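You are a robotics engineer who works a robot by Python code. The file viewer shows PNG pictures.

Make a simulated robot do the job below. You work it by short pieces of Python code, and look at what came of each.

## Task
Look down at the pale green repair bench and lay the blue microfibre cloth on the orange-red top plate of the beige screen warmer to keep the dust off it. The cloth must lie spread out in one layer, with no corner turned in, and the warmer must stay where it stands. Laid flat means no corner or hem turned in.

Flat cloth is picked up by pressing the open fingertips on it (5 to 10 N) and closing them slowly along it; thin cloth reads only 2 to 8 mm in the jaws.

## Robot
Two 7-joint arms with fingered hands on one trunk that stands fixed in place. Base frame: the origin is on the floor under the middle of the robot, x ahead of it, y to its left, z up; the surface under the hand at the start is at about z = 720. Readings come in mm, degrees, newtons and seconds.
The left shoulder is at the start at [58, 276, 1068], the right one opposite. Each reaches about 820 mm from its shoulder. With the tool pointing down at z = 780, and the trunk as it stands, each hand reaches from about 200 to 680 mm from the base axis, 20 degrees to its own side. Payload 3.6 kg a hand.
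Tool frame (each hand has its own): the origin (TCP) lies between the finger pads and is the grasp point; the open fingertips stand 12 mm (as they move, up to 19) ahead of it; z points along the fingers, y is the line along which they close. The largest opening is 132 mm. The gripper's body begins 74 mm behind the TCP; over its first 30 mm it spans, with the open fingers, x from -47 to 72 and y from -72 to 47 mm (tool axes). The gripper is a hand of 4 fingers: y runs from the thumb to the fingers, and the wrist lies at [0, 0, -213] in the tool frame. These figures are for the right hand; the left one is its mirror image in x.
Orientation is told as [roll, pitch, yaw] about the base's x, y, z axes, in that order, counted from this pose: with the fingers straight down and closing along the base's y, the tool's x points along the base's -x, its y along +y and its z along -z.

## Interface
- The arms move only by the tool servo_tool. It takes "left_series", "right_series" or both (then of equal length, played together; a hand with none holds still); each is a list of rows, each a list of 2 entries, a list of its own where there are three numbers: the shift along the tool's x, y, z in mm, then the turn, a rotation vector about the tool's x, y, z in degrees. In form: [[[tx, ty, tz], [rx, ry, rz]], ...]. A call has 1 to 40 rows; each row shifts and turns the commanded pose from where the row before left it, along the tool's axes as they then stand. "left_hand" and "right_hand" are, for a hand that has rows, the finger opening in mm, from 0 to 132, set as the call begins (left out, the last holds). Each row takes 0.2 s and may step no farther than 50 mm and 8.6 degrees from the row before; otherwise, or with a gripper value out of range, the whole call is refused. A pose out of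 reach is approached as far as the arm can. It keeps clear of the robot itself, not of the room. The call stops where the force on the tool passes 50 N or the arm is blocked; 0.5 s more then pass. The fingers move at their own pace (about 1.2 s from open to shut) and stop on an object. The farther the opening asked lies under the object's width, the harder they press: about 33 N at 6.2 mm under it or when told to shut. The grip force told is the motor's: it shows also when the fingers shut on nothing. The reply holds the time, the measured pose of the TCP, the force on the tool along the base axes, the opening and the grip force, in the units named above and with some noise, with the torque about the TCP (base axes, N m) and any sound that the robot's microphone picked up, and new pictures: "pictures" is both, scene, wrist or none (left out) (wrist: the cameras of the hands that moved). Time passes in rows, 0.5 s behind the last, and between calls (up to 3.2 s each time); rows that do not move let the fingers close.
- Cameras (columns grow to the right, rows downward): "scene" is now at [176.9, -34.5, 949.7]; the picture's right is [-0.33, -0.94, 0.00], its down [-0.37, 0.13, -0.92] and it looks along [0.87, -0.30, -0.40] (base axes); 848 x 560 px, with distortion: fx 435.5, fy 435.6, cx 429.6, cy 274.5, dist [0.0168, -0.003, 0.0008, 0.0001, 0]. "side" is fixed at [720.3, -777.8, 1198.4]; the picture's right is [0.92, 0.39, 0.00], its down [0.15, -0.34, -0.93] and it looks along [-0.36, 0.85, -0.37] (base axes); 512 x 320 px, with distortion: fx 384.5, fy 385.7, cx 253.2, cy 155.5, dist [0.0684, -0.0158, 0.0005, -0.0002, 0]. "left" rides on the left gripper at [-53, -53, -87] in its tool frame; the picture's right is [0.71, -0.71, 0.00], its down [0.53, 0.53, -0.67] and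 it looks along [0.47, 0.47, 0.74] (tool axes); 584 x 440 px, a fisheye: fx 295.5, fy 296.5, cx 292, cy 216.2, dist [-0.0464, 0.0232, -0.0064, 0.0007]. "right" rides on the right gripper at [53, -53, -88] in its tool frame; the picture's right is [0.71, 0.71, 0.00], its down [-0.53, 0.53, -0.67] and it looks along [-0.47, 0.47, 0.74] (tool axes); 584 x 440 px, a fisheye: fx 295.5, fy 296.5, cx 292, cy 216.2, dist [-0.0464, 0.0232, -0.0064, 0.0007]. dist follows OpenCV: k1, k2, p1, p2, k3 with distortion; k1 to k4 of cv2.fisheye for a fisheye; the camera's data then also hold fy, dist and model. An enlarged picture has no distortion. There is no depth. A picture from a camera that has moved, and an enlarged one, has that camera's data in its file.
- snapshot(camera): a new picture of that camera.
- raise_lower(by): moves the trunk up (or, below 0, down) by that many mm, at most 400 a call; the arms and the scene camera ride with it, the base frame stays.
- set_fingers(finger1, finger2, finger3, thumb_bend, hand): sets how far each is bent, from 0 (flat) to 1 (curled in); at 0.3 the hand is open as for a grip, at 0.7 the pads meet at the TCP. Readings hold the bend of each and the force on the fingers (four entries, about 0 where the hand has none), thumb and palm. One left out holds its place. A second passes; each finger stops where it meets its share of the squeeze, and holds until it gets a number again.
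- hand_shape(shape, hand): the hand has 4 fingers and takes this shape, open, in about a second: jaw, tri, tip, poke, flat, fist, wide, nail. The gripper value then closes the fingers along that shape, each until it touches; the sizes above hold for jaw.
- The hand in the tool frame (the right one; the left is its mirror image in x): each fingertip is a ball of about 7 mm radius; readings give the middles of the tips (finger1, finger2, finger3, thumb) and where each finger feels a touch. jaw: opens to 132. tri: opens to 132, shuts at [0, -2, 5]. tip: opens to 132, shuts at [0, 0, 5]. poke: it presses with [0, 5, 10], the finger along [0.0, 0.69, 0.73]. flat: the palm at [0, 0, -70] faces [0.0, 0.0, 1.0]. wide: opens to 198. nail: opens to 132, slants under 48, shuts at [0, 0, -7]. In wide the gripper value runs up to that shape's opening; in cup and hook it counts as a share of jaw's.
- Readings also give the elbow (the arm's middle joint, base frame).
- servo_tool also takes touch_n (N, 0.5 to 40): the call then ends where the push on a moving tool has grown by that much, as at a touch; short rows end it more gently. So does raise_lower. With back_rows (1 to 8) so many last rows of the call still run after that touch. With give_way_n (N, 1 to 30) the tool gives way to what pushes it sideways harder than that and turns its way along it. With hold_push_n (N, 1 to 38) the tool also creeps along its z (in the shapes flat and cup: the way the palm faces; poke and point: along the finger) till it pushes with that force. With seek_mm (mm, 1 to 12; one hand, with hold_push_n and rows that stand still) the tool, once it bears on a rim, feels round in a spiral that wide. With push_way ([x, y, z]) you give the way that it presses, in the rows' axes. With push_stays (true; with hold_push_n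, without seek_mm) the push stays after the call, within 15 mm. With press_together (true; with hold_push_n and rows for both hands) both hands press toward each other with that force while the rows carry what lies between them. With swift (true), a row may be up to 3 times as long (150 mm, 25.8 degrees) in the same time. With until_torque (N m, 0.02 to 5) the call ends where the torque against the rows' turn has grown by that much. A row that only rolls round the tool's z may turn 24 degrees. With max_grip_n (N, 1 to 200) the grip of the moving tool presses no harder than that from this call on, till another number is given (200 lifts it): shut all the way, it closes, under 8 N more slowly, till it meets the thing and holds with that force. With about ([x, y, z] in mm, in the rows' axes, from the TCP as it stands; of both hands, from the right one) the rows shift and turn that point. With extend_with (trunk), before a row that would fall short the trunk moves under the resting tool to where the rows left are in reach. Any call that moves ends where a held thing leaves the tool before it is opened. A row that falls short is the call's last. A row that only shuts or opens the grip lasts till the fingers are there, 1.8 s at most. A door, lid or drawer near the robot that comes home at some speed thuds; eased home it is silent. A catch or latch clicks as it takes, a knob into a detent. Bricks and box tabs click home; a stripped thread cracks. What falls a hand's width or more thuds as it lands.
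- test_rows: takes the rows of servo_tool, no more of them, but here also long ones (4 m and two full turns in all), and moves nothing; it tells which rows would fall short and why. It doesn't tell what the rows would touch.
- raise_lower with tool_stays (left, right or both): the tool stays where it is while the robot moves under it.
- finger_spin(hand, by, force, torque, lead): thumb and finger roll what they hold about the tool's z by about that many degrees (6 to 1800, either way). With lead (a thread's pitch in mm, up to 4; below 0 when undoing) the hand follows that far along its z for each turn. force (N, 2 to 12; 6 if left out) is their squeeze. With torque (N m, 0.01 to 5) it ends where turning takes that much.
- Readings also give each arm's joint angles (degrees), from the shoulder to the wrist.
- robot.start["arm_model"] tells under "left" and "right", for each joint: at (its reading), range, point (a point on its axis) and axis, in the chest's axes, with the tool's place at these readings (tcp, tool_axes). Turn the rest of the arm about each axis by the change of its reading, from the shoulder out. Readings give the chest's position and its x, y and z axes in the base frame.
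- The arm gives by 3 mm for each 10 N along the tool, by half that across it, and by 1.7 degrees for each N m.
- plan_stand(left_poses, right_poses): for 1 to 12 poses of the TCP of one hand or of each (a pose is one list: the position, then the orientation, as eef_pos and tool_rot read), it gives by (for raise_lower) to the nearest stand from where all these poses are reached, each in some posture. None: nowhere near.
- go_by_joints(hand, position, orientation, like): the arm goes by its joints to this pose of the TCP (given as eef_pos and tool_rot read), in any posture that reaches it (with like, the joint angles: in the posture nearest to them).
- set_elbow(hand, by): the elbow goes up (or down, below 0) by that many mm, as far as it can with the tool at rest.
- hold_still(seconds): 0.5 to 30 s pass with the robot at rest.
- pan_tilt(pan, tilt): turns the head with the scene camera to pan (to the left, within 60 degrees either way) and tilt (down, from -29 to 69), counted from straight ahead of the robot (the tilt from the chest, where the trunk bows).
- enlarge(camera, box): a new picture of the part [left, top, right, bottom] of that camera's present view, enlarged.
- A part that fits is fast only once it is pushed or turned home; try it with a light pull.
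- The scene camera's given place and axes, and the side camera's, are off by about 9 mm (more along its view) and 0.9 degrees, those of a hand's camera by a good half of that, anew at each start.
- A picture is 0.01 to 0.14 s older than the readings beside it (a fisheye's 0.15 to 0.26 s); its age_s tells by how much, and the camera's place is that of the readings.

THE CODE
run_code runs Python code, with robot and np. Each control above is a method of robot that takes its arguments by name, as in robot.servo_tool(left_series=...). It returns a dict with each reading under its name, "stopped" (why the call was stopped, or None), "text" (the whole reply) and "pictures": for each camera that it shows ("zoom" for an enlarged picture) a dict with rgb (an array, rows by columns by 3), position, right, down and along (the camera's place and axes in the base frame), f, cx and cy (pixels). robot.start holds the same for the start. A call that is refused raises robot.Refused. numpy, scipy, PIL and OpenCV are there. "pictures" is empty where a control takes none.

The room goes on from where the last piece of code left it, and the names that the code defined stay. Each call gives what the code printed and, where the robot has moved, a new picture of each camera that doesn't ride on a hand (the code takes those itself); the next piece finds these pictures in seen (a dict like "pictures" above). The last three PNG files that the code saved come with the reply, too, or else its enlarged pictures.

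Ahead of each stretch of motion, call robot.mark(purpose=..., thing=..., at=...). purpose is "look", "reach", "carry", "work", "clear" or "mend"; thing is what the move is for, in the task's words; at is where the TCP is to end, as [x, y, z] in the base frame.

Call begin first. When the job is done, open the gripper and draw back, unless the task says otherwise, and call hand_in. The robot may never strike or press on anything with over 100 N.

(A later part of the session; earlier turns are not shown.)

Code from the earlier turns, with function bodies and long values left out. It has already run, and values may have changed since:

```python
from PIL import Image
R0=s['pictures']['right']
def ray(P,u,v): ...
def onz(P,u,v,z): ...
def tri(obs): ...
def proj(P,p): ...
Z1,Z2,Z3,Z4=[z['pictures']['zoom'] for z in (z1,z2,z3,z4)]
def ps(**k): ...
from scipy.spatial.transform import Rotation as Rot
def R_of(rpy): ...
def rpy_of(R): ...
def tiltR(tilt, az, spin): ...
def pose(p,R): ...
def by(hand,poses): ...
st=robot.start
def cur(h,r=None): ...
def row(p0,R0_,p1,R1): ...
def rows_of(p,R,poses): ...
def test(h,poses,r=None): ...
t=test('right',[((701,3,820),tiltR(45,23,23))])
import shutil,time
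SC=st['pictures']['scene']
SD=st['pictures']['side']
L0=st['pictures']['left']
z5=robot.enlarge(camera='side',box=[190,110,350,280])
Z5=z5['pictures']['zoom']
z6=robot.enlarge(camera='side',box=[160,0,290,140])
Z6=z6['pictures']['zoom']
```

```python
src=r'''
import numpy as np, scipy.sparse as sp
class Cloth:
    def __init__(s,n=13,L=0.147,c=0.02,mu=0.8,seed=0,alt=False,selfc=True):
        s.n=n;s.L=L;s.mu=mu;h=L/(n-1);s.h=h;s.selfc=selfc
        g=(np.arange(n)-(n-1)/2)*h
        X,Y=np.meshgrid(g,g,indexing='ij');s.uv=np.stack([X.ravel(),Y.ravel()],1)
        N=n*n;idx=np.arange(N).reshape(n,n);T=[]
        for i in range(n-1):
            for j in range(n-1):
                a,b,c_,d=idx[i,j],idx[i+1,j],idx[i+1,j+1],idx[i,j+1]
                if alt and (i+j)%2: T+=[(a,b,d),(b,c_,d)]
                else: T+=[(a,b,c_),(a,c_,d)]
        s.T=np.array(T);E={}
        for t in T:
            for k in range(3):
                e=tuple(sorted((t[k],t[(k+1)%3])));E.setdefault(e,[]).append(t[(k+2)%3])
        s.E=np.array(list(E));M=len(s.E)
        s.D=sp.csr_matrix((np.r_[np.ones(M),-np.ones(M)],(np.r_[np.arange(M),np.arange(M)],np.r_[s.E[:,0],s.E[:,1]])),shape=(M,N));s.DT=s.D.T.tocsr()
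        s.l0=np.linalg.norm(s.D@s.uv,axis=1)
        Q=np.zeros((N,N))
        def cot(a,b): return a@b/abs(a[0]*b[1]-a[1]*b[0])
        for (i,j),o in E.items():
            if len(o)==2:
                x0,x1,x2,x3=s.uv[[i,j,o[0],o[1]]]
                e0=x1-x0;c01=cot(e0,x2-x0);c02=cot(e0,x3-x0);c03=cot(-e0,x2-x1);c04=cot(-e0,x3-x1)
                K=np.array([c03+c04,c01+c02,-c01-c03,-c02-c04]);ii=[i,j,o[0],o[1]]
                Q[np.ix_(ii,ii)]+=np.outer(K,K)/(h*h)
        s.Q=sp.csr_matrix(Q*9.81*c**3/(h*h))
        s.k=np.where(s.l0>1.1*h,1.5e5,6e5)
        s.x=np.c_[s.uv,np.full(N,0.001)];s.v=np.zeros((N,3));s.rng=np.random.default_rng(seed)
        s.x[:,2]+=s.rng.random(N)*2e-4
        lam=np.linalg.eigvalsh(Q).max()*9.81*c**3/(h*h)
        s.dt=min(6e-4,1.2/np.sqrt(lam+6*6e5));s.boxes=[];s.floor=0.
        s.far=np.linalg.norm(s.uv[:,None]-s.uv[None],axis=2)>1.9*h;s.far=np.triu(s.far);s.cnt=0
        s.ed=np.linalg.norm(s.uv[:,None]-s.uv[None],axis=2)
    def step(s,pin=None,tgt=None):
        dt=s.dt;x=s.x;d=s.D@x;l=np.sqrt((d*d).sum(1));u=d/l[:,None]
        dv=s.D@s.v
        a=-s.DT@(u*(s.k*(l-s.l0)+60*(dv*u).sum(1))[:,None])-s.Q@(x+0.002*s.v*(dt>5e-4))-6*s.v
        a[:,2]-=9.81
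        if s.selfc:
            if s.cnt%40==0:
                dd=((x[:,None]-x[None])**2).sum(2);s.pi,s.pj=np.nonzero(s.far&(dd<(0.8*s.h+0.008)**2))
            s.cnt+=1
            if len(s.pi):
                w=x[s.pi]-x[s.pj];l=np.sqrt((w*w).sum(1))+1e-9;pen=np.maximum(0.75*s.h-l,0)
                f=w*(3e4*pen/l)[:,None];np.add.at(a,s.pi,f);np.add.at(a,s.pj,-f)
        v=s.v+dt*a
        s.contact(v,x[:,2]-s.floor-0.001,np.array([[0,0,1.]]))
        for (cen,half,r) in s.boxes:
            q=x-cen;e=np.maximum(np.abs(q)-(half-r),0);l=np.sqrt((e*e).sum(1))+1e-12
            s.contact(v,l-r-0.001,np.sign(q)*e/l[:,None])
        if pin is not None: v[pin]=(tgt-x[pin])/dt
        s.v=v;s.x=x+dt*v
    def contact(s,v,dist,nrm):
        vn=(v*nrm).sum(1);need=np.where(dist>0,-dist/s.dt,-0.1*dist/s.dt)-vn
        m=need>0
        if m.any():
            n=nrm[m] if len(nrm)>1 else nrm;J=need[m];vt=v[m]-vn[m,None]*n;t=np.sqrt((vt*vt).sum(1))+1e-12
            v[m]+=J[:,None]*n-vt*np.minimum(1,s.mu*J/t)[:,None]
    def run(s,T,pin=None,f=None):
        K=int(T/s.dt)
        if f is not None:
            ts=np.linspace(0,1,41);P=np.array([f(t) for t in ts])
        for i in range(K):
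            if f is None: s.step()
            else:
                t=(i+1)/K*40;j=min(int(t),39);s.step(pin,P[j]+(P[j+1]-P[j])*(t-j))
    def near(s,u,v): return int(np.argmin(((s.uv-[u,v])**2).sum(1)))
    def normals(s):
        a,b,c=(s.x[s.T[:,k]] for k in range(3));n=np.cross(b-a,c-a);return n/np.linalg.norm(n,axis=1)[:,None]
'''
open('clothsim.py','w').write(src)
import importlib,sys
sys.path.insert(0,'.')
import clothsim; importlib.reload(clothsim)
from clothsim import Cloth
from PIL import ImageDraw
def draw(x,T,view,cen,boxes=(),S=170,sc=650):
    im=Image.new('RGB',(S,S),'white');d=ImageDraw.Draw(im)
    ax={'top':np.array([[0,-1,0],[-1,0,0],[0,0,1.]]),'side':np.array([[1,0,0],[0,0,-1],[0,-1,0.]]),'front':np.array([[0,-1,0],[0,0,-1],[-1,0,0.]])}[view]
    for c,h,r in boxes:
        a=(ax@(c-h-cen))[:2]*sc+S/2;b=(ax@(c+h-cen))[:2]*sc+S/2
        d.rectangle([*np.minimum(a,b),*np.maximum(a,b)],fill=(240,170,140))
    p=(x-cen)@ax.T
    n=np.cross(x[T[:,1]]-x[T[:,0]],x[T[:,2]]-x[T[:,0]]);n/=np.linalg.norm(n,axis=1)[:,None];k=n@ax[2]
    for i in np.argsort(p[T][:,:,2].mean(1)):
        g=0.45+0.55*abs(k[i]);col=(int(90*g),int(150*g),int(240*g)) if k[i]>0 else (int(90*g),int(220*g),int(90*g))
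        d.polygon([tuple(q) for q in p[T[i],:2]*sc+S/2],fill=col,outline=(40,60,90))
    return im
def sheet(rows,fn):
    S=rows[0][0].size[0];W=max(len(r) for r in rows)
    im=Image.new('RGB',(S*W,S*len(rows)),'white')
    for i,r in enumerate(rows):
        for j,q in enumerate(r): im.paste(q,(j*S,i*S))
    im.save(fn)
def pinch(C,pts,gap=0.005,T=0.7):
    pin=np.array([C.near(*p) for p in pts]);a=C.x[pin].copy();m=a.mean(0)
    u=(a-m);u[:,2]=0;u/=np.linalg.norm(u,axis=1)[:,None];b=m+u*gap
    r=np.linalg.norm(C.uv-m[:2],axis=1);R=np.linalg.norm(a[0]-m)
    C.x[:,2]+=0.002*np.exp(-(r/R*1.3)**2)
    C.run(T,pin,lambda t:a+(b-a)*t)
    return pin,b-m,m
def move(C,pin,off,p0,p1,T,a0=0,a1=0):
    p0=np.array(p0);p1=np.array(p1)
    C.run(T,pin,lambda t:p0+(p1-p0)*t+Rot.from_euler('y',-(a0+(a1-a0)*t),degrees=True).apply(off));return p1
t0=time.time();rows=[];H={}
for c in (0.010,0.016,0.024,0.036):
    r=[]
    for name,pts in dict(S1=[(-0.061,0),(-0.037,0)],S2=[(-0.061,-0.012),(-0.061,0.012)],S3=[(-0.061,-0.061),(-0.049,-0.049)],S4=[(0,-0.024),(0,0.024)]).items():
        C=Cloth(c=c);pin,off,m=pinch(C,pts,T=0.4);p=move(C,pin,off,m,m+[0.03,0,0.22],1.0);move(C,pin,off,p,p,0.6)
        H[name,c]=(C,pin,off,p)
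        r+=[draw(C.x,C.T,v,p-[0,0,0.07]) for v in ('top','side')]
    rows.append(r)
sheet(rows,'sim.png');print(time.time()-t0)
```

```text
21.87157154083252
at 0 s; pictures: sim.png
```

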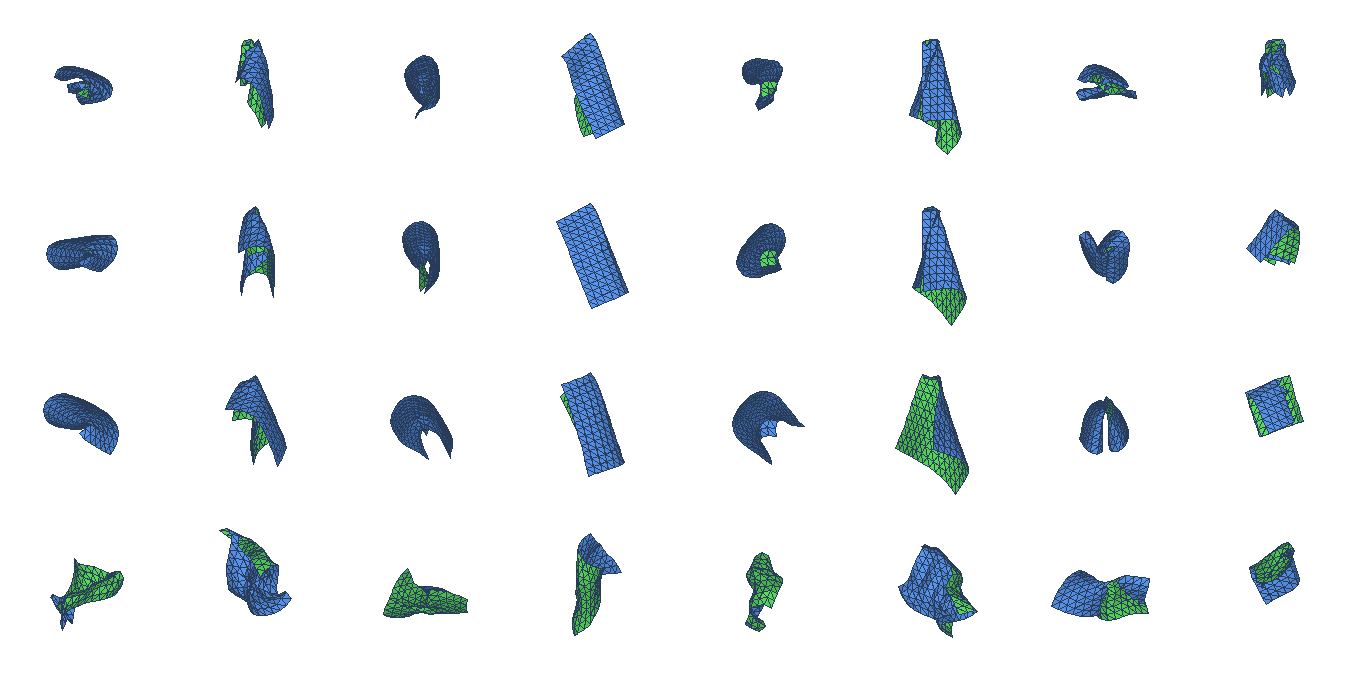

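```python
src=src.replace("s.Q@(x+0.002*s.v*(dt>5e-4))","s.Q@(x+s.bd*s.v)").replace("s.boxes=[];s.floor=0.","s.boxes=[];s.floor=0.;s.bd=min(0.004,0.35/(lam*s.dt))")
open('clothsim.py','w').write(src);importlib.reload(clothsim);Cloth=clothsim.Cloth
import copy
BOX=[(np.array([0,0,-0.036]),np.array([0.0565,0.099,0.036]),0.004)]
def hang(c,pts,mu=0.8,seed=0,alt=False,n=13,lift=(0.03,0,0.22)):
    C=Cloth(c=c,mu=mu,seed=seed,alt=alt,n=n);pin,off,m=pinch(C,pts,T=0.4);p=move(C,pin,off,m,m+lift,1.0);move(C,pin,off,p,p,0.6)
    return C,pin,off,p
def lay(hg,path,yaw=0,v=0.12,snap=False):
    C,pin,off,p=copy.deepcopy(hg);Rz=Rot.from_euler('z',yaw,degrees=True)
    path=[np.array(q,float) for q in path];q=path[0][:3]/1000
    C.x=Rz.apply(C.x-p)+q;C.v[:]=0;off=Rz.apply(off);C.floor=-0.2;a=0;ims=[]
    move(C,pin,off,q,q,0.4,0,path[0][3]);a=path[0][3];C.floor=-0.073;C.boxes=BOX
    for w in path[1:]:
        q1=w[:3]/1000;move(C,pin,off,q,q1,max(0.15,np.linalg.norm(q1-q)/v),a,w[3]);q=q1;a=w[3]
        if snap: ims.append(draw(C.x,C.T,'top',np.zeros(3),BOX))
    ims.append(draw(C.x,C.T,'top',np.zeros(3),BOX)) if not snap else None
    C.run(0.8);ims.append(draw(C.x,C.T,'top',np.zeros(3),BOX))
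    return C,ims
t0=time.time();rows=[];H={}
PT=dict(S1=[(-0.061,0),(-0.037,0)],S2=[(-0.061,-0.012),(-0.061,0.012)],S3=[(-0.061,-0.061),(-0.049,-0.049)],S4=[(0,-0.024),(0,0.024)])
for c in (0.010,0.016,0.024,0.036):
    r=[]
    for name,pts in PT.items():
        hg=H[name,c]=hang(c,pts)
        if name in('S1','S2'): path=[(80,0,180,30),(80,0,105,30),(20,0,55,30),(-55,0,12,30)]
        if name=='S3': path=[(75,75,230,0),(75,75,150,0),(15,15,70,0),(-55,-55,12,0)]
        if name=='S4': path=[(0,0,150,0),(0,0,10,0)]
        r+=lay(hg,path)[1]
    rows.append(r)
sheet(rows,'sim.png');print(time.time()-t0)
```

```text
Traceback (most recent call last):
  File "code10", line 3, in <module>
    open('clothsim.py','w').write(src);importlib.reload(clothsim);Cloth=clothsim.Cloth
                                       ~~~~~~~~~~~~~~~~^^^^^^^^^^
ImportError: module clothsim not in sys.modules
at 0 s; pictures: none, as the robot has not moved
```

```python
ns={};exec(src,ns);Cloth=ns['Cloth']
import copy
BOX=[(np.array([0,0,-0.036]),np.array([0.0565,0.099,0.036]),0.004)]
def hang(c,pts,mu=0.8,seed=0,alt=False,n=13,lift=(0.03,0,0.22)):
    C=Cloth(c=c,mu=mu,seed=seed,alt=alt,n=n);pin,off,m=pinch(C,pts,T=0.4);p=move(C,pin,off,m,m+lift,1.0);move(C,pin,off,p,p,0.6)
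    return C,pin,off,p
def clone(hg):
    C=copy.copy(hg[0]);C.x=C.x.copy();C.v=C.v.copy();return (C,)+tuple(hg[1:])
def lay(hg,path,yaw=0,v=0.12,snap=False):
    C,pin,off,p=clone(hg);Rz=Rot.from_euler('z',yaw,degrees=True)
    path=[np.array(q,float) for q in path];q=path[0][:3]/1000
    C.x=Rz.apply(C.x-p)+q;C.v[:]=0;off=Rz.apply(off);C.floor=-0.2;a=0;ims=[]
    move(C,pin,off,q,q,0.4,0,path[0][3]);a=path[0][3];C.floor=-0.073;C.boxes=BOX
    for w in path[1:]:
        q1=w[:3]/1000;move(C,pin,off,q,q1,max(0.15,np.linalg.norm(q1-q)/v),a,w[3]);q=q1;a=w[3]
        if snap: ims.append(draw(C.x,C.T,'top',np.zeros(3),BOX))
    ims.append(draw(C.x,C.T,'top',np.zeros(3),BOX)) if not snap else None
    C.run(0.8);ims.append(draw(C.x,C.T,'top',np.zeros(3),BOX))
    return C,ims
t0=time.time();rows=[];H={}
PT=dict(S1=[(-0.061,0),(-0.037,0)],S2=[(-0.061,-0.012),(-0.061,0.012)],S3=[(-0.061,-0.061),(-0.049,-0.049)],S4=[(0,-0.024),(0,0.024)])
for c in (0.010,0.016,0.024,0.036):
    r=[]
    for name,pts in PT.items():
        hg=H[name,c]=hang(c,pts)
        if name in('S1','S2'): path=[(80,0,180,30),(80,0,105,30),(20,0,55,30),(-55,0,12,30)]
        if name=='S3': path=[(75,75,230,0),(75,75,150,0),(15,15,70,0),(-55,-55,12,0)]
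        if name=='S4': path=[(0,0,150,0),(0,0,10,0)]
        r+=lay(hg,path)[1]
    rows.append(r)
sheet(rows,'sim.png');print(time.time()-t0)
```

```text
64.55336451530457
at 0 s; pictures: sim.png
```

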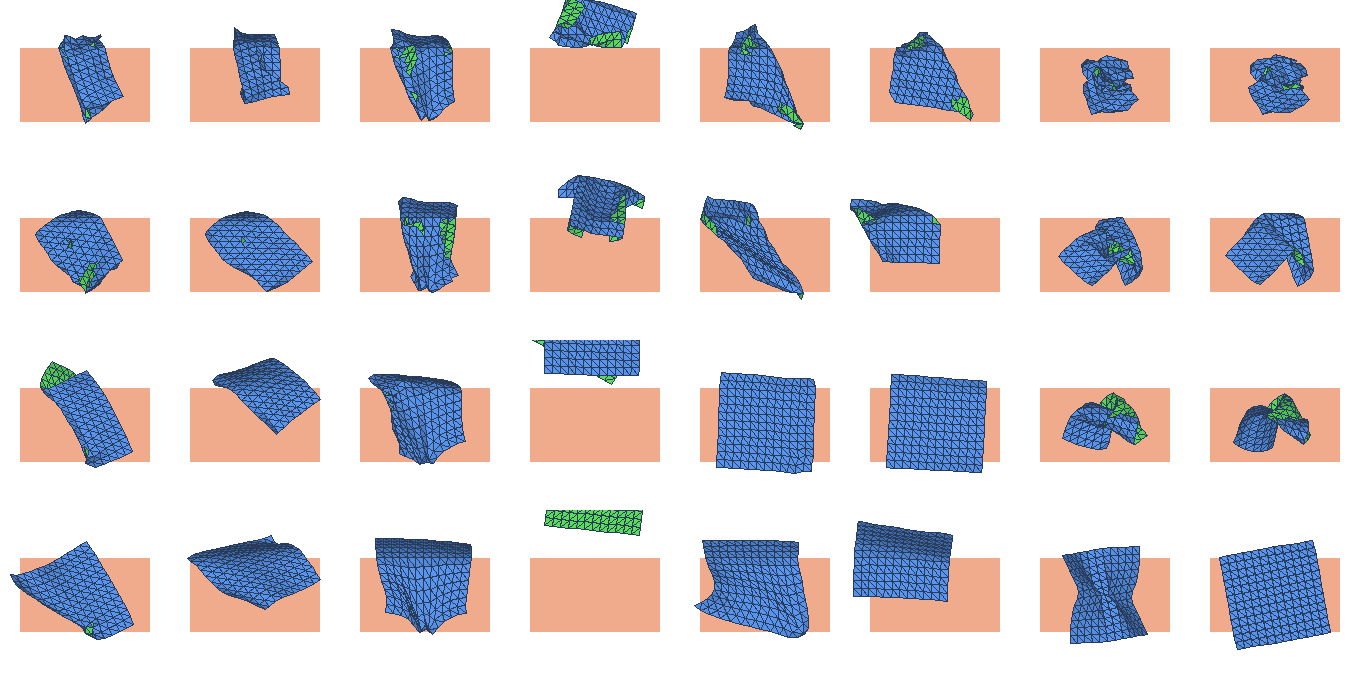

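```python
za=robot.enlarge(camera='scene',box=[600,385,800,485]);zb=robot.enlarge(camera='scene',box=[505,310,705,400])
PICK_R=R_of([0,0,-45])
print(test('right',[((345,-350,800),PICK_R),((350,-347,735),PICK_R),((370,-330,900),PICK_R),((520,-60,1000),tiltR(10,20,-45))])['text'])
```

```text
every row is in reach
right fingertips at the last pose, as now bent (base frame): [[469.0, -8.0, 991.0], [570.0, -8.0, 1008.0], [570.0, -110.0, 1002.0], [469.0, -110.0, 985.0]]
at 0 s; pictures: scene, side, 126_zoom.png, 127_zoom.png
```

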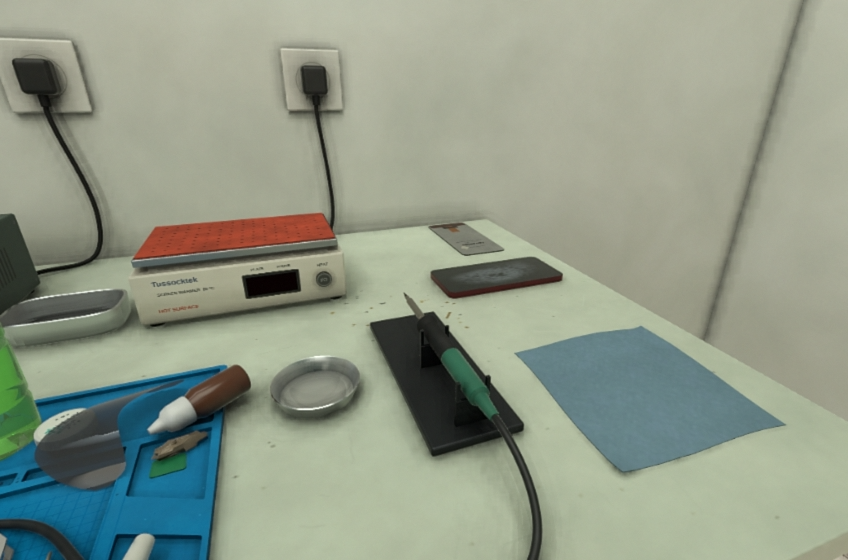

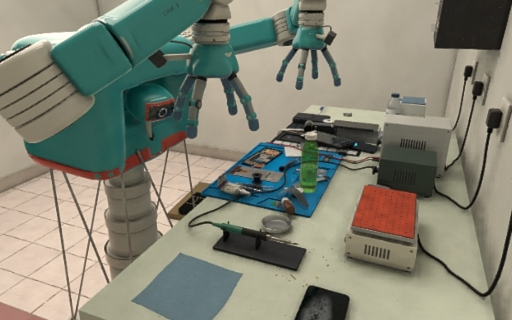

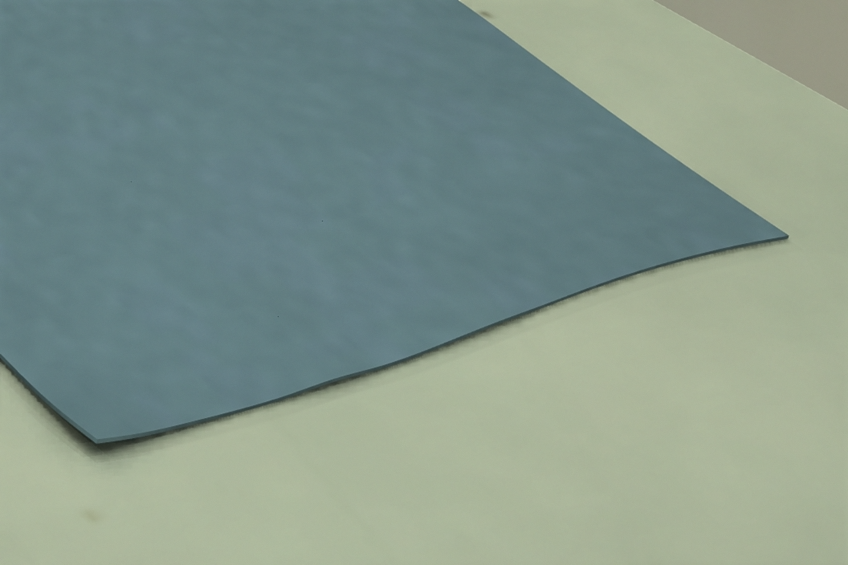

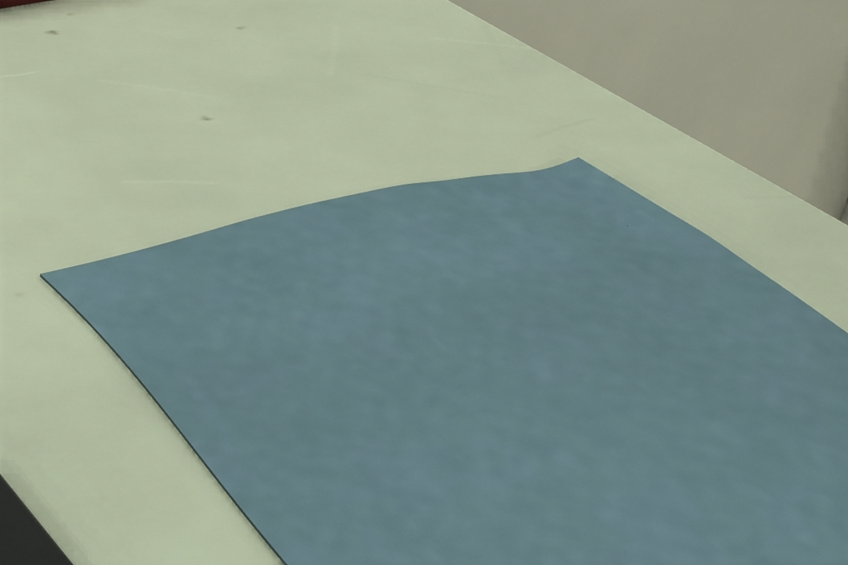

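```python
from scipy.interpolate import CubicSpline, PchipInterpolator
from scipy.spatial.transform import Slerp
def spline(p,R,wps,n=None,vmax=42,wmax=7.5,ease=True):
    P=np.array([p]+[np.array(w[0],float) for w in wps]);Rs=Rot.from_matrix([R]+[w[1] for w in wps])
    d=np.maximum(np.linalg.norm(np.diff(P,axis=0),axis=1)/vmax,np.degrees((Rs[:-1].inv()*Rs[1:]).magnitude())/wmax)+1e-6
    s=np.r_[0,np.cumsum(d)];f=CubicSpline(s,P,bc_type='natural') if len(P)>2 else (lambda t:P[0]+np.outer(t/s[-1],P[1]-P[0]))
    sl=Slerp(s,Rs)
    n=n or max(2,int(np.ceil(s[-1]*1.1+(2 if ease else 0))))
    w=np.ones(n)
    if ease and n>=5: w[0]=w[-1]=0.3;w[1]=w[-2]=0.72
    t=np.minimum(np.cumsum(w)/w.sum()*s[-1],s[-1])
    return list(zip(f(t),sl(t).as_matrix()))
def show(r,hs=('right',)):
    print('stopped',r['stopped'],'t',r['time_s'])
    for h in hs:
        print(h,{k[len(h)+1:]:v for k,v in r.items() if k.startswith(h+'_')})
    for l in r['text'].split('\n'):
        if 'sound' in l or 'short' in l or 'left the' in l: print(l)
def upd(r):
    global st
    st={**st,**{k:v for k,v in r.items() if k!='pictures'}};return r
def go(h,wps,n=None,vmax=42,wmax=7.5,ease=True,**k):
    p,R=cur(h);poses=spline(p,R,wps,n,vmax,wmax,ease)
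    r=upd(robot.servo_tool(**{h+'_series':rows_of(p,R,poses)},**k));show(r,(h,));return r
def save(P,fn,k=2,pts=None):
    im=Image.fromarray(P['rgb']);im=im.resize((int(im.width*k),int(im.height*k)),Image.LANCZOS)
    if pts is not None:
        d=ImageDraw.Draw(im)
        for u,v in proj(P,pts): u=(u+.5)*k;v=(v+.5)*k;d.ellipse([u-3,v-3,u+3,v+3],outline='yellow')
    im.save(fn)
robot.mark(purpose='reach',thing='blue microfibre cloth',at=[350,-347,732])
r=upd(robot.hand_shape(shape='tip',hand='right'))
r=go('right',[((362,-325,880),R_of([0,0,-32])),((350,-347,775),PICK_R)],right_hand=32,pictures='wrist')
R1=r['pictures']['right'];save(R1,'r1.png',pts=[[325,-372,721],[324,-224,721],[468,-231,721],[467,-377,721]])
```

```text
stopped None t 4.0
right {'eef_pos': [349.3, -348.3, 777.6], 'tool_rot': [-0.2, 0.1, -45.0], 'wrist_force': [-0.1, -0.7, -1.0], 'wrist_torque': [-0.03, 0.0, -0.02], 'grip_width': 33.2, 'grip_force': 0.1, 'shape': 'tip', 'bend': [0.07, 0.6, 0.07, 0.6], 'finger forces': [0.0, 0.1, 0.0, 0.1, 0.0, 0.0], 'fingertips': [[93.5, -0.4, -7.5], [-0.5, 22.4, 4.9], [-93.5, 0.1, -7.0], [0.2, -22.4, 5.6]], 'joint angles': [56.3, 86.1, -63.4, 129.7, 83.0, -76.5, 12.9], 'elbow': [176.5, -567.7, 1064.8]}
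at 4 s; pictures: scene, side, r1.png
```

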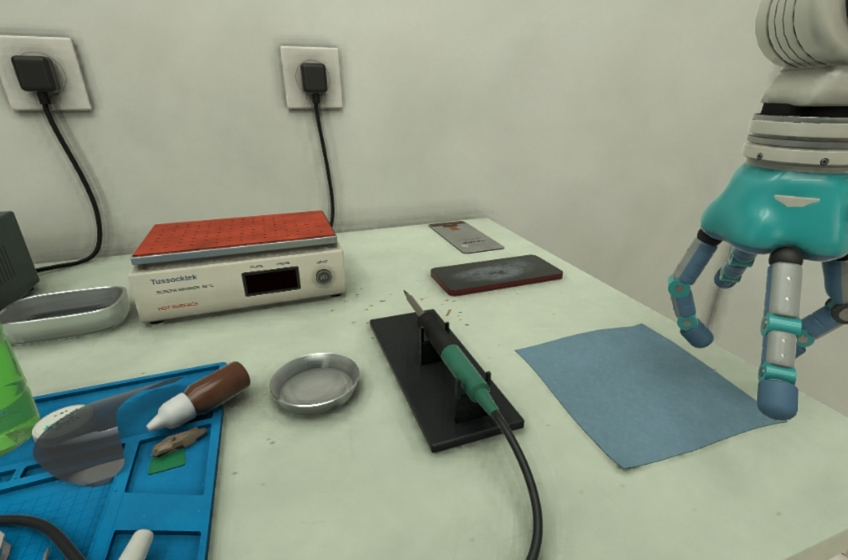

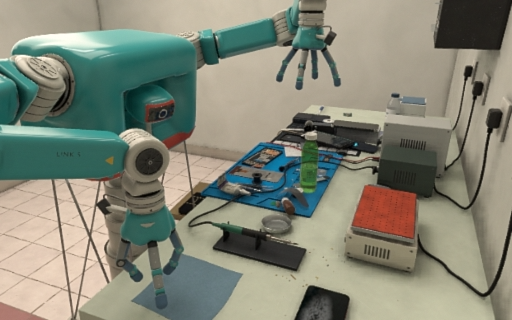

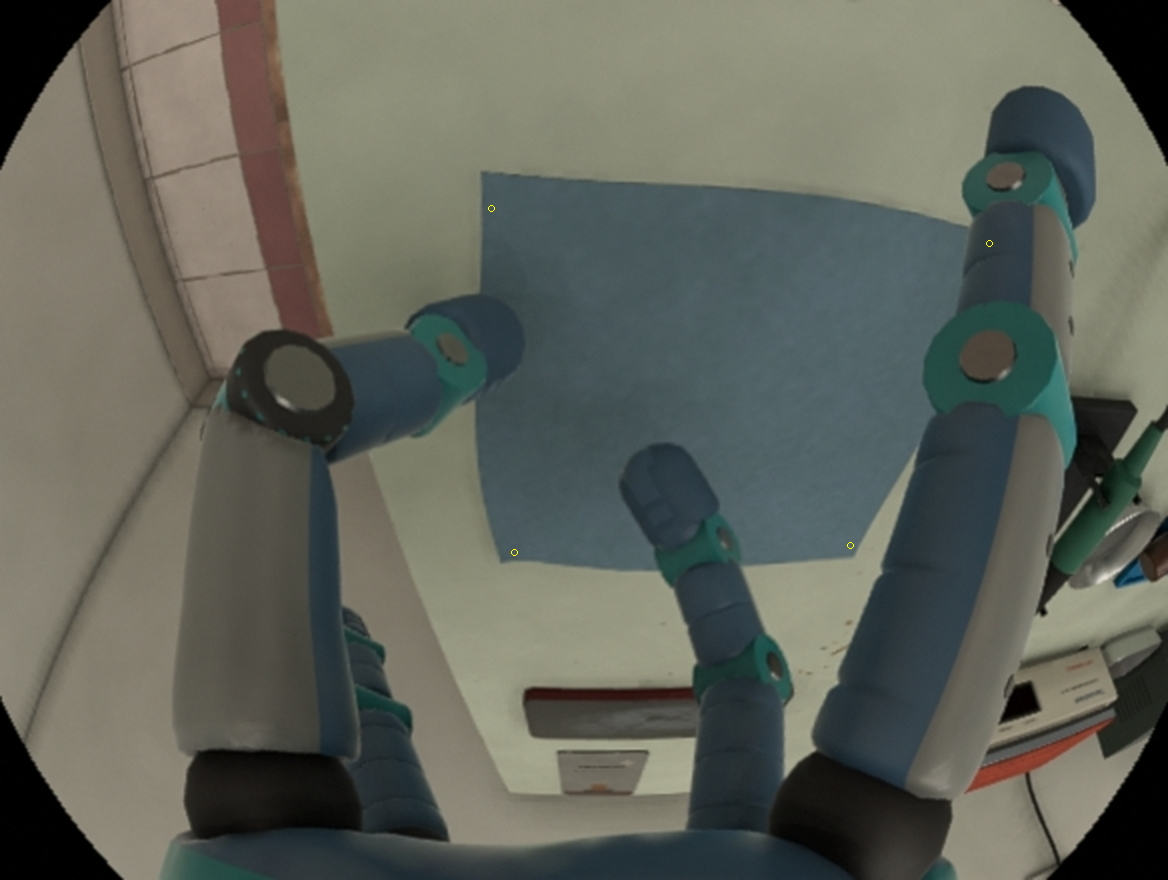

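```python
def tips(h,r=None):
    r=r or st;p,R=cur(h,r);return p+np.array(r[h+'_fingertips'])@R.T
s=robot.snapshot(camera='right');R1=s['pictures']['right'];st1=dict(st)
print(s.keys())
def circ(P,pts,fn,rad=7,k=2):
    im=Image.fromarray(P['rgb']);im=im.resize((int(im.width*k),int(im.height*k)),Image.LANCZOS);d=ImageDraw.Draw(im)
    for q in pts:
        v=q-P['position'];v/=np.linalg.norm(v);a=np.cross(v,[0.3,0.5,1]);a/=np.linalg.norm(a);b=np.cross(v,a)
        t=np.linspace(0,6.29,40);uv=(proj(P,q+rad*(np.outer(np.cos(t),a)+np.outer(np.sin(t),b)))+.5)*k
        d.line([tuple(x) for x in uv],fill='yellow')
    im.save(fn)
circ(R1,tips('right'),'r1.png');circ(R0,tips('right',robot.start),'r0.png')
SC1=robot.snapshot(camera='scene')['pictures']['scene'];circ(SC1,tips('right'),'s1.png',k=1.5)
print(R1['position'],SC1['position'],SC1['along'])
print('corners',[onz(R1,u/2-.5,v/2-.5,721).round(1) for u,v in ((481,171),(500,562),(854,556))])
```

```text
dict_keys(['stopped', 'text', 'taken', 'pictures'])
[ 273.2 -347.8  864.6] [176.8 -34.5 946.6] [ 0.8669 -0.304  -0.395 ]
corners [array([ 314.4, -373.9,  721. ]), array([ 474. , -383.7,  721. ]), array([ 476.5, -226.1,  721. ])]
at 4 s; pictures: r1.png, r0.png, s1.png
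```

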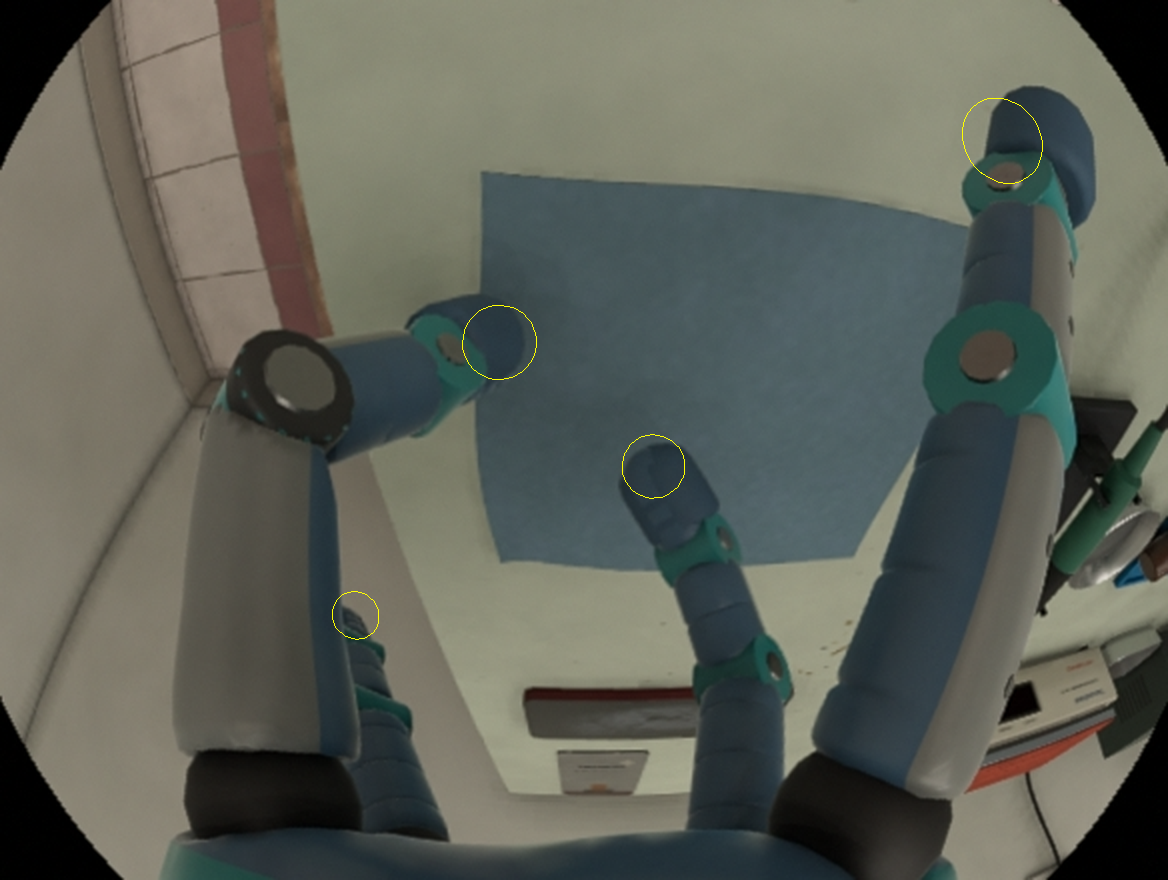

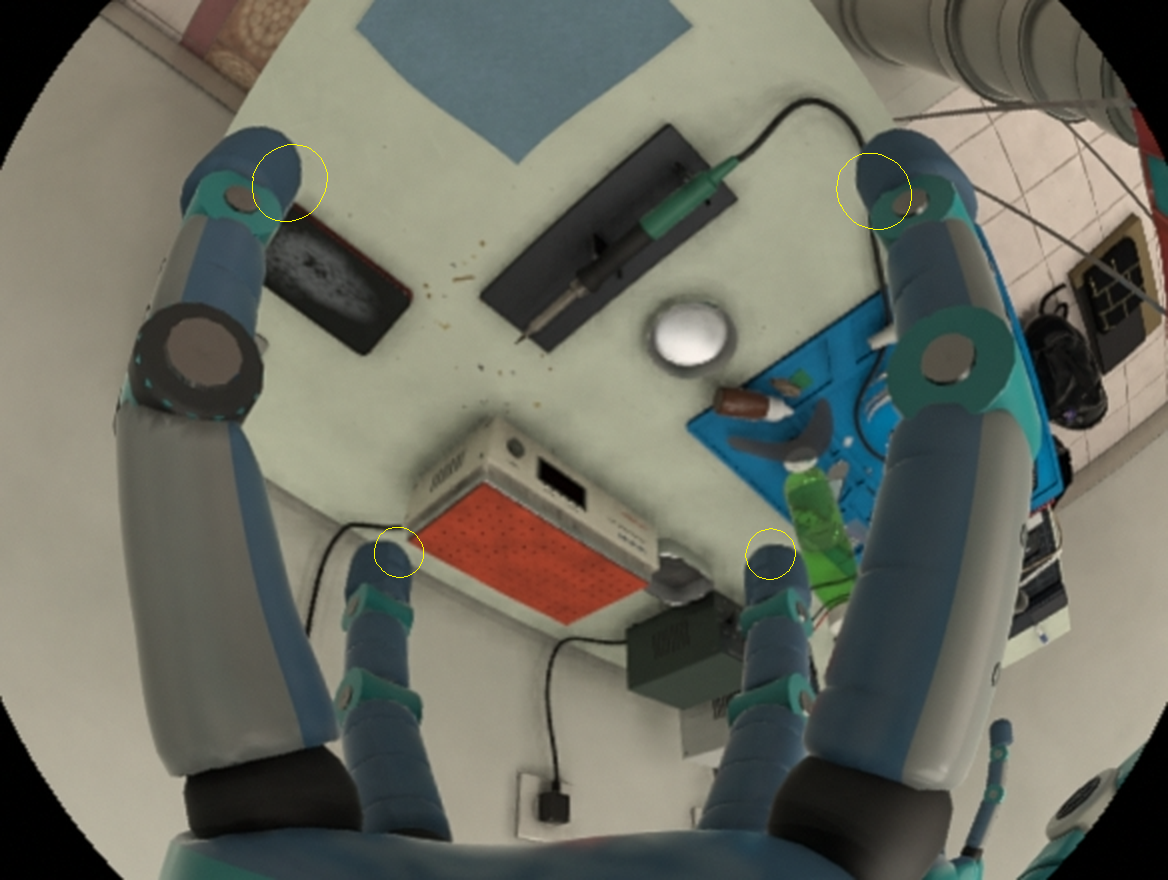

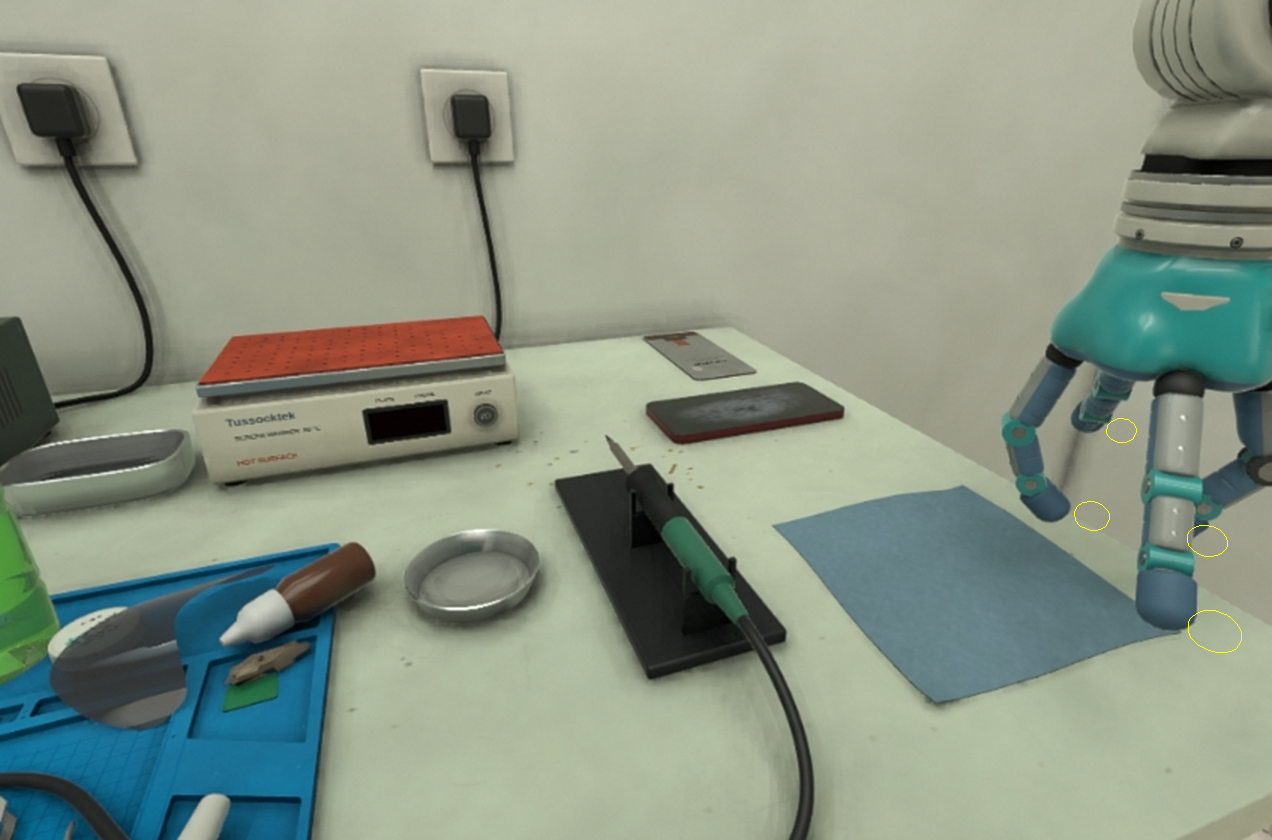

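```python
from scipy.optimize import least_squares
def corr(P,o):
    A=np.array([P['right'],P['down'],P['along']]).T
    A2=A@Rot.from_rotvec(np.radians(o[3:])).as_matrix();Q=dict(P)
    Q['position']=P['position']+A@o[:3];Q['right'],Q['down'],Q['along']=A2.T;return Q
h2=lambda u,v,k=2:(u/k-.5,v/k-.5)
tr0=tips('right',robot.start);tl0=tips('left',robot.start);tr1=tips('right',st1)
# (camera, picture, pixel, point or name, sigma px)
OB=[]
for q,uv in zip(tr0,[(902,175),(777,573),(381,570),(255,172)]): OB.append(('right',R0,h2(*uv),q,5))
for q,uv in zip(tr1[[0,1,3]],[(1036,132),(660,478),(485,338)]): OB.append(('right',R1,h2(*uv),q,5))
for q,uv in zip(tr1[[0,1,2]],[(1167,603),(1054,505),(1087,418)]): OB.append(('scene',SC1,h2(*uv,1.5),q,3))
for q,uv in zip(tr0,[(292,530),(547,503),(645,573),(357,608)]): OB.append(('side',Z6,h2(*uv),q,3))
for q,uv in zip(tl0[[2,3,1]],[(762,355),(853,391),(926,343)]): OB.append(('side',Z6,h2(*uv),q,3))
for q,uv in zip(tl0,[(263,155),(384,557),(780,558),(902,155)]): OB.append(('left',L0,h2(*uv),q,5))
F={'cfl':[('scene',Z1,(66,158)),('side',Z3,(450,148)),('right',R0,h2(518,163)),('right',R1,h2(854,556))],
'cnl':[('scene',Z1,(355,473)),('side',Z3,(218,70)),('right',R0,h2(692,26))],
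'cnr':[('scene',Z1,(784,346)),('side',Z3,(41,243)),('right',R1,h2(481,171))],
'cfr':[('scene',Z1,(404,85)),('right',R0,h2(356,27)),('right',R1,h2(500,562))],
'pnl':[('scene',Z2,(75,262)),('side',Z4,(203,43)),('right',R0,h2(647,584))],
'pnr':[('scene',Z2,(733,191)),('side',Z4,(166,153)),('right',R0,h2(483,483))],
'pfr':[('scene',Z2,(689,110)),('side',Z4,(335,188)),('right',R0,h2(410,537))],
'pfl':[('scene',Z2,(147,157)),('side',Z4,(343,65)),('right',R0,h2(569,624))],
'cap':[('side',Z5,h2(668,90)),('left',L0,h2(551,148)),('right',R0,h2(851,620))][:2],
'tube':[('side',Z5,h2(437,317)),('left',L0,h2(826,127)),('scene',SC,(148,536))],
'iron':[('side',Z5,h2(624,507)),('scene',SC,(404,293)),('right',R0,h2(517,344))]}
names=list(F);cams=['scene','side','right','left']
x0=np.r_[np.zeros(24),np.concatenate([tri([(P,*uv) for _,P,uv in F[n]])[0] for n in names])]
def res(x):
    o=dict(zip(cams,x[:24].reshape(4,6)));pts=x[24:].reshape(-1,3);r=[]
    for c,P,uv,q,sg in OB: r+=list((proj(corr(P,o[c]),q)[0]-uv)/sg)
    for n,q in zip(names,pts):
        for c,P,uv in F[n]: r+=list((proj(corr(P,o[c]),q)[0]-uv)/(1.0 if P['f']<500 else 2))
    for c in cams: r+=list(o[c]/(np.array([6,6,9,.7,.7,.7])*(1 if c in('scene','side') else .6)))
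    r+=list((pts[:4,2]-722)/3)
    return np.array(r)
sol=least_squares(res,x0);OFF=dict(zip(cams,sol.x[:24].reshape(4,6)))
print({c:o.round(2) for c,o in OFF.items()});PTS=dict(zip(names,sol.x[24:].reshape(-1,3)))
for n in names: print(n,PTS[n].round(1))
print(np.sqrt(np.mean(sol.fun**2)),np.abs(sol.fun).max())
```

```text
{'scene': array([ 4.53,  3.93, -4.79,  0.1 ,  1.12,  0.19]), 'side': array([-4.29, -1.06, -4.39,  0.24,  0.32,  0.19]), 'right': array([ 1.14, -2.54,  9.65,  0.01, -0.06, -0.48]), 'left': array([ 1.69,  0.32,  5.97,  0.16,  0.22, -0.05])}
cfl [ 466.3 -233.2  720.7]
cnl [ 320.8 -225.9  723.4]
cnr [ 316.3 -371.8  721. ]
cfr [ 461.9 -379.3  723.8]
pnl [643.1  93.5 793. ]
pnr [ 643.1 -100.9  793.9]
pfr [ 753.2 -100.9  793.5]
pfl [753.2  93.  793.7]
cap [488.4 156.6 884. ]
tube [362.2  42.2 738.4]
iron [ 551.7 -152.   757.3]
0.5155061826631321 1.993968714196967
at 4 s; pictures: none, as the robot has not moved
```

```python
robot.mark(purpose='reach',thing='blue microfibre cloth',at=[342,-348,733])
p,R=cur('right');G=np.array([342.,-348.3]);PICK_R=R_of([0,0,-46])
poses=[((*(p[:2]+(G-p[:2])*min(1,(i+1)/5)),z),PICK_R) for i,z in enumerate([773,768,763,758,753,748,744,740,737,735,733,731,729,727])]
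r=upd(robot.servo_tool(right_series=rows_of(p,R,poses),touch_n=4,pictures='wrist'));show(r)
def C_(r,c): return corr(r['pictures'][c],OFF[c])
save(r['pictures']['right'],'r2.png')
```

```text
stopped stopped in row 13 (right hand): the force on the tool changed by as much as was asked; the commanded pose now lies on the row's line, as far along as the tool got t 7.2
right {'eef_pos': [341.9, -346.7, 733.5], 'tool_rot': [0.2, -0.3, -46.0], 'wrist_force': [0.2, -0.4, 2.7], 'wrist_torque': [-0.03, 0.07, 0.04], 'grip_width': 32.4, 'grip_force': 0.0, 'shape': 'tip', 'bend': [0.07, 0.61, 0.07, 0.6], 'finger forces': [0.0, 0.0, 0.0, 0.0, 0.1, 0.0], 'fingertips': [[93.5, -0.4, -7.5], [-0.5, 22.4, 4.9], [-93.5, 0.1, -7.0], [0.1, -21.9, 5.8]], 'joint angles': [51.2, 83.4, -66.1, 128.9, 75.3, -72.4, 15.5], 'elbow': [175.8, -566.3, 1039.6]}
at 7 s; pictures: scene, side, r2.png
```

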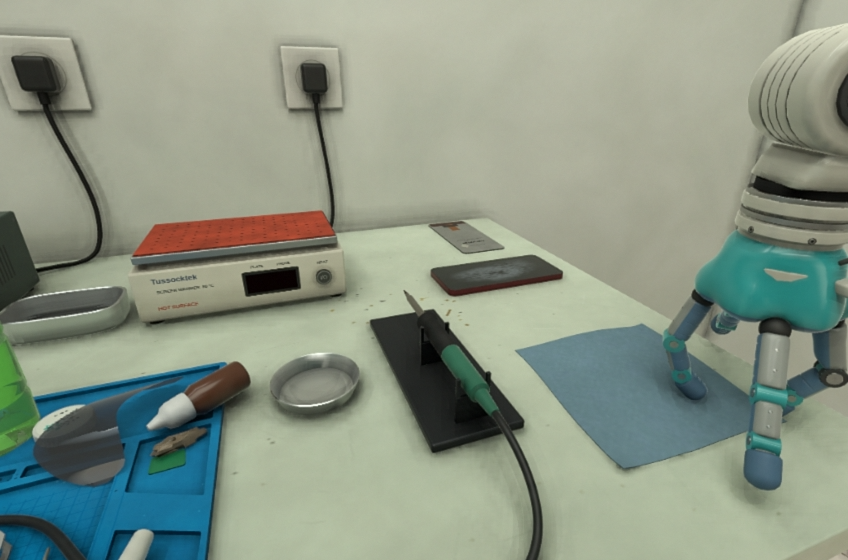

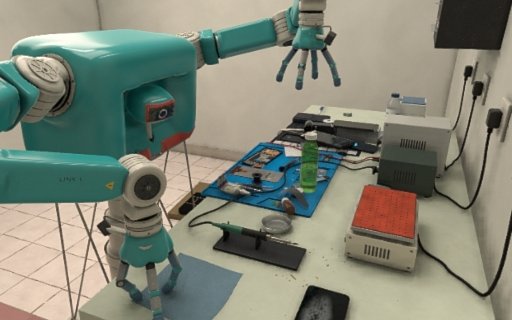

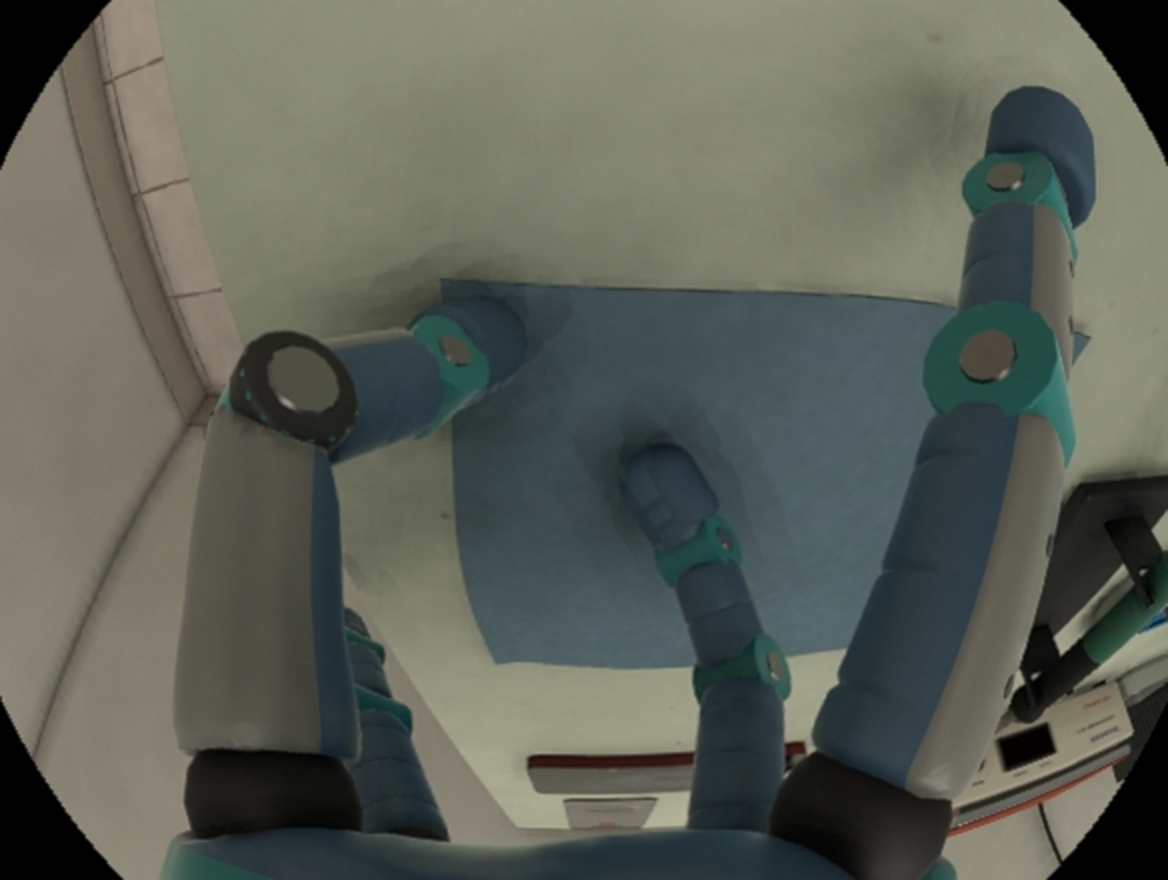

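```python
robot.mark(purpose='work',thing='blue microfibre cloth',at=[342,-347,732])
Z=[[0,0,0],[0,0,0]]
r=upd(robot.servo_tool(right_series=[Z]*4,hold_push_n=7));show(r)
r=upd(robot.servo_tool(right_series=[Z]*8,hold_push_n=7,right_hand=0,max_grip_n=7.5,pictures='wrist'));show(r)
save(r['pictures']['right'],'r2.png')
```

```text
stopped None t 8.3
right {'eef_pos': [341.9, -346.6, 733.3], 'tool_rot': [0.1, -0.5, -45.9], 'wrist_force': [1.1, -0.2, 5.9], 'mean force': [0.28, -0.93, 6.14], 'wrist_torque': [-0.13, 0.09, -0.02], 'grip_width': 32.4, 'grip_force': 0.1, 'shape': 'tip', 'bend': [0.07, 0.61, 0.07, 0.6], 'finger forces': [0.1, 0.0, 0.0, 0.0, 0.0, 0.0], 'fingertips': [[93.5, -0.4, -7.5], [-0.5, 22.4, 4.9], [-93.5, 0.1, -7.0], [0.1, -21.9, 5.8]], 'joint angles': [51.3, 83.1, -66.1, 128.8, 75.2, -72.8, 15.6], 'elbow': [175.3, -567.2, 1037.6]}
stopped None t 10.4
right {'eef_pos': [341.9, -346.7, 734.0], 'tool_rot': [0.4, -0.4, -45.8], 'wrist_force': [-0.5, 0.2, 8.9], 'mean force': [-0.23, -0.17, 7.34], 'wrist_torque': [-0.03, 0.02, -0.04], 'grip_width': 0.0, 'grip_force': 7.1, 'shape': 'tip', 'bend': [0.14, 0.69, 0.14, 0.7], 'finger forces': [0.0, 0.0, 0.0, 0.1, 0.1, 0.0], 'fingertips': [[86.4, 0.1, -2.4], [-0.3, 7.1, 6.2], [-87.3, 0.0, -0.5], [-0.6, -5.6, 5.2]], 'joint angles': [51.1, 83.4, -66.0, 128.9, 75.2, -72.4, 15.5], 'elbow': [176.3, -566.4, 1040.9]}
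at 11 s; pictures: scene, side, r2.png
```

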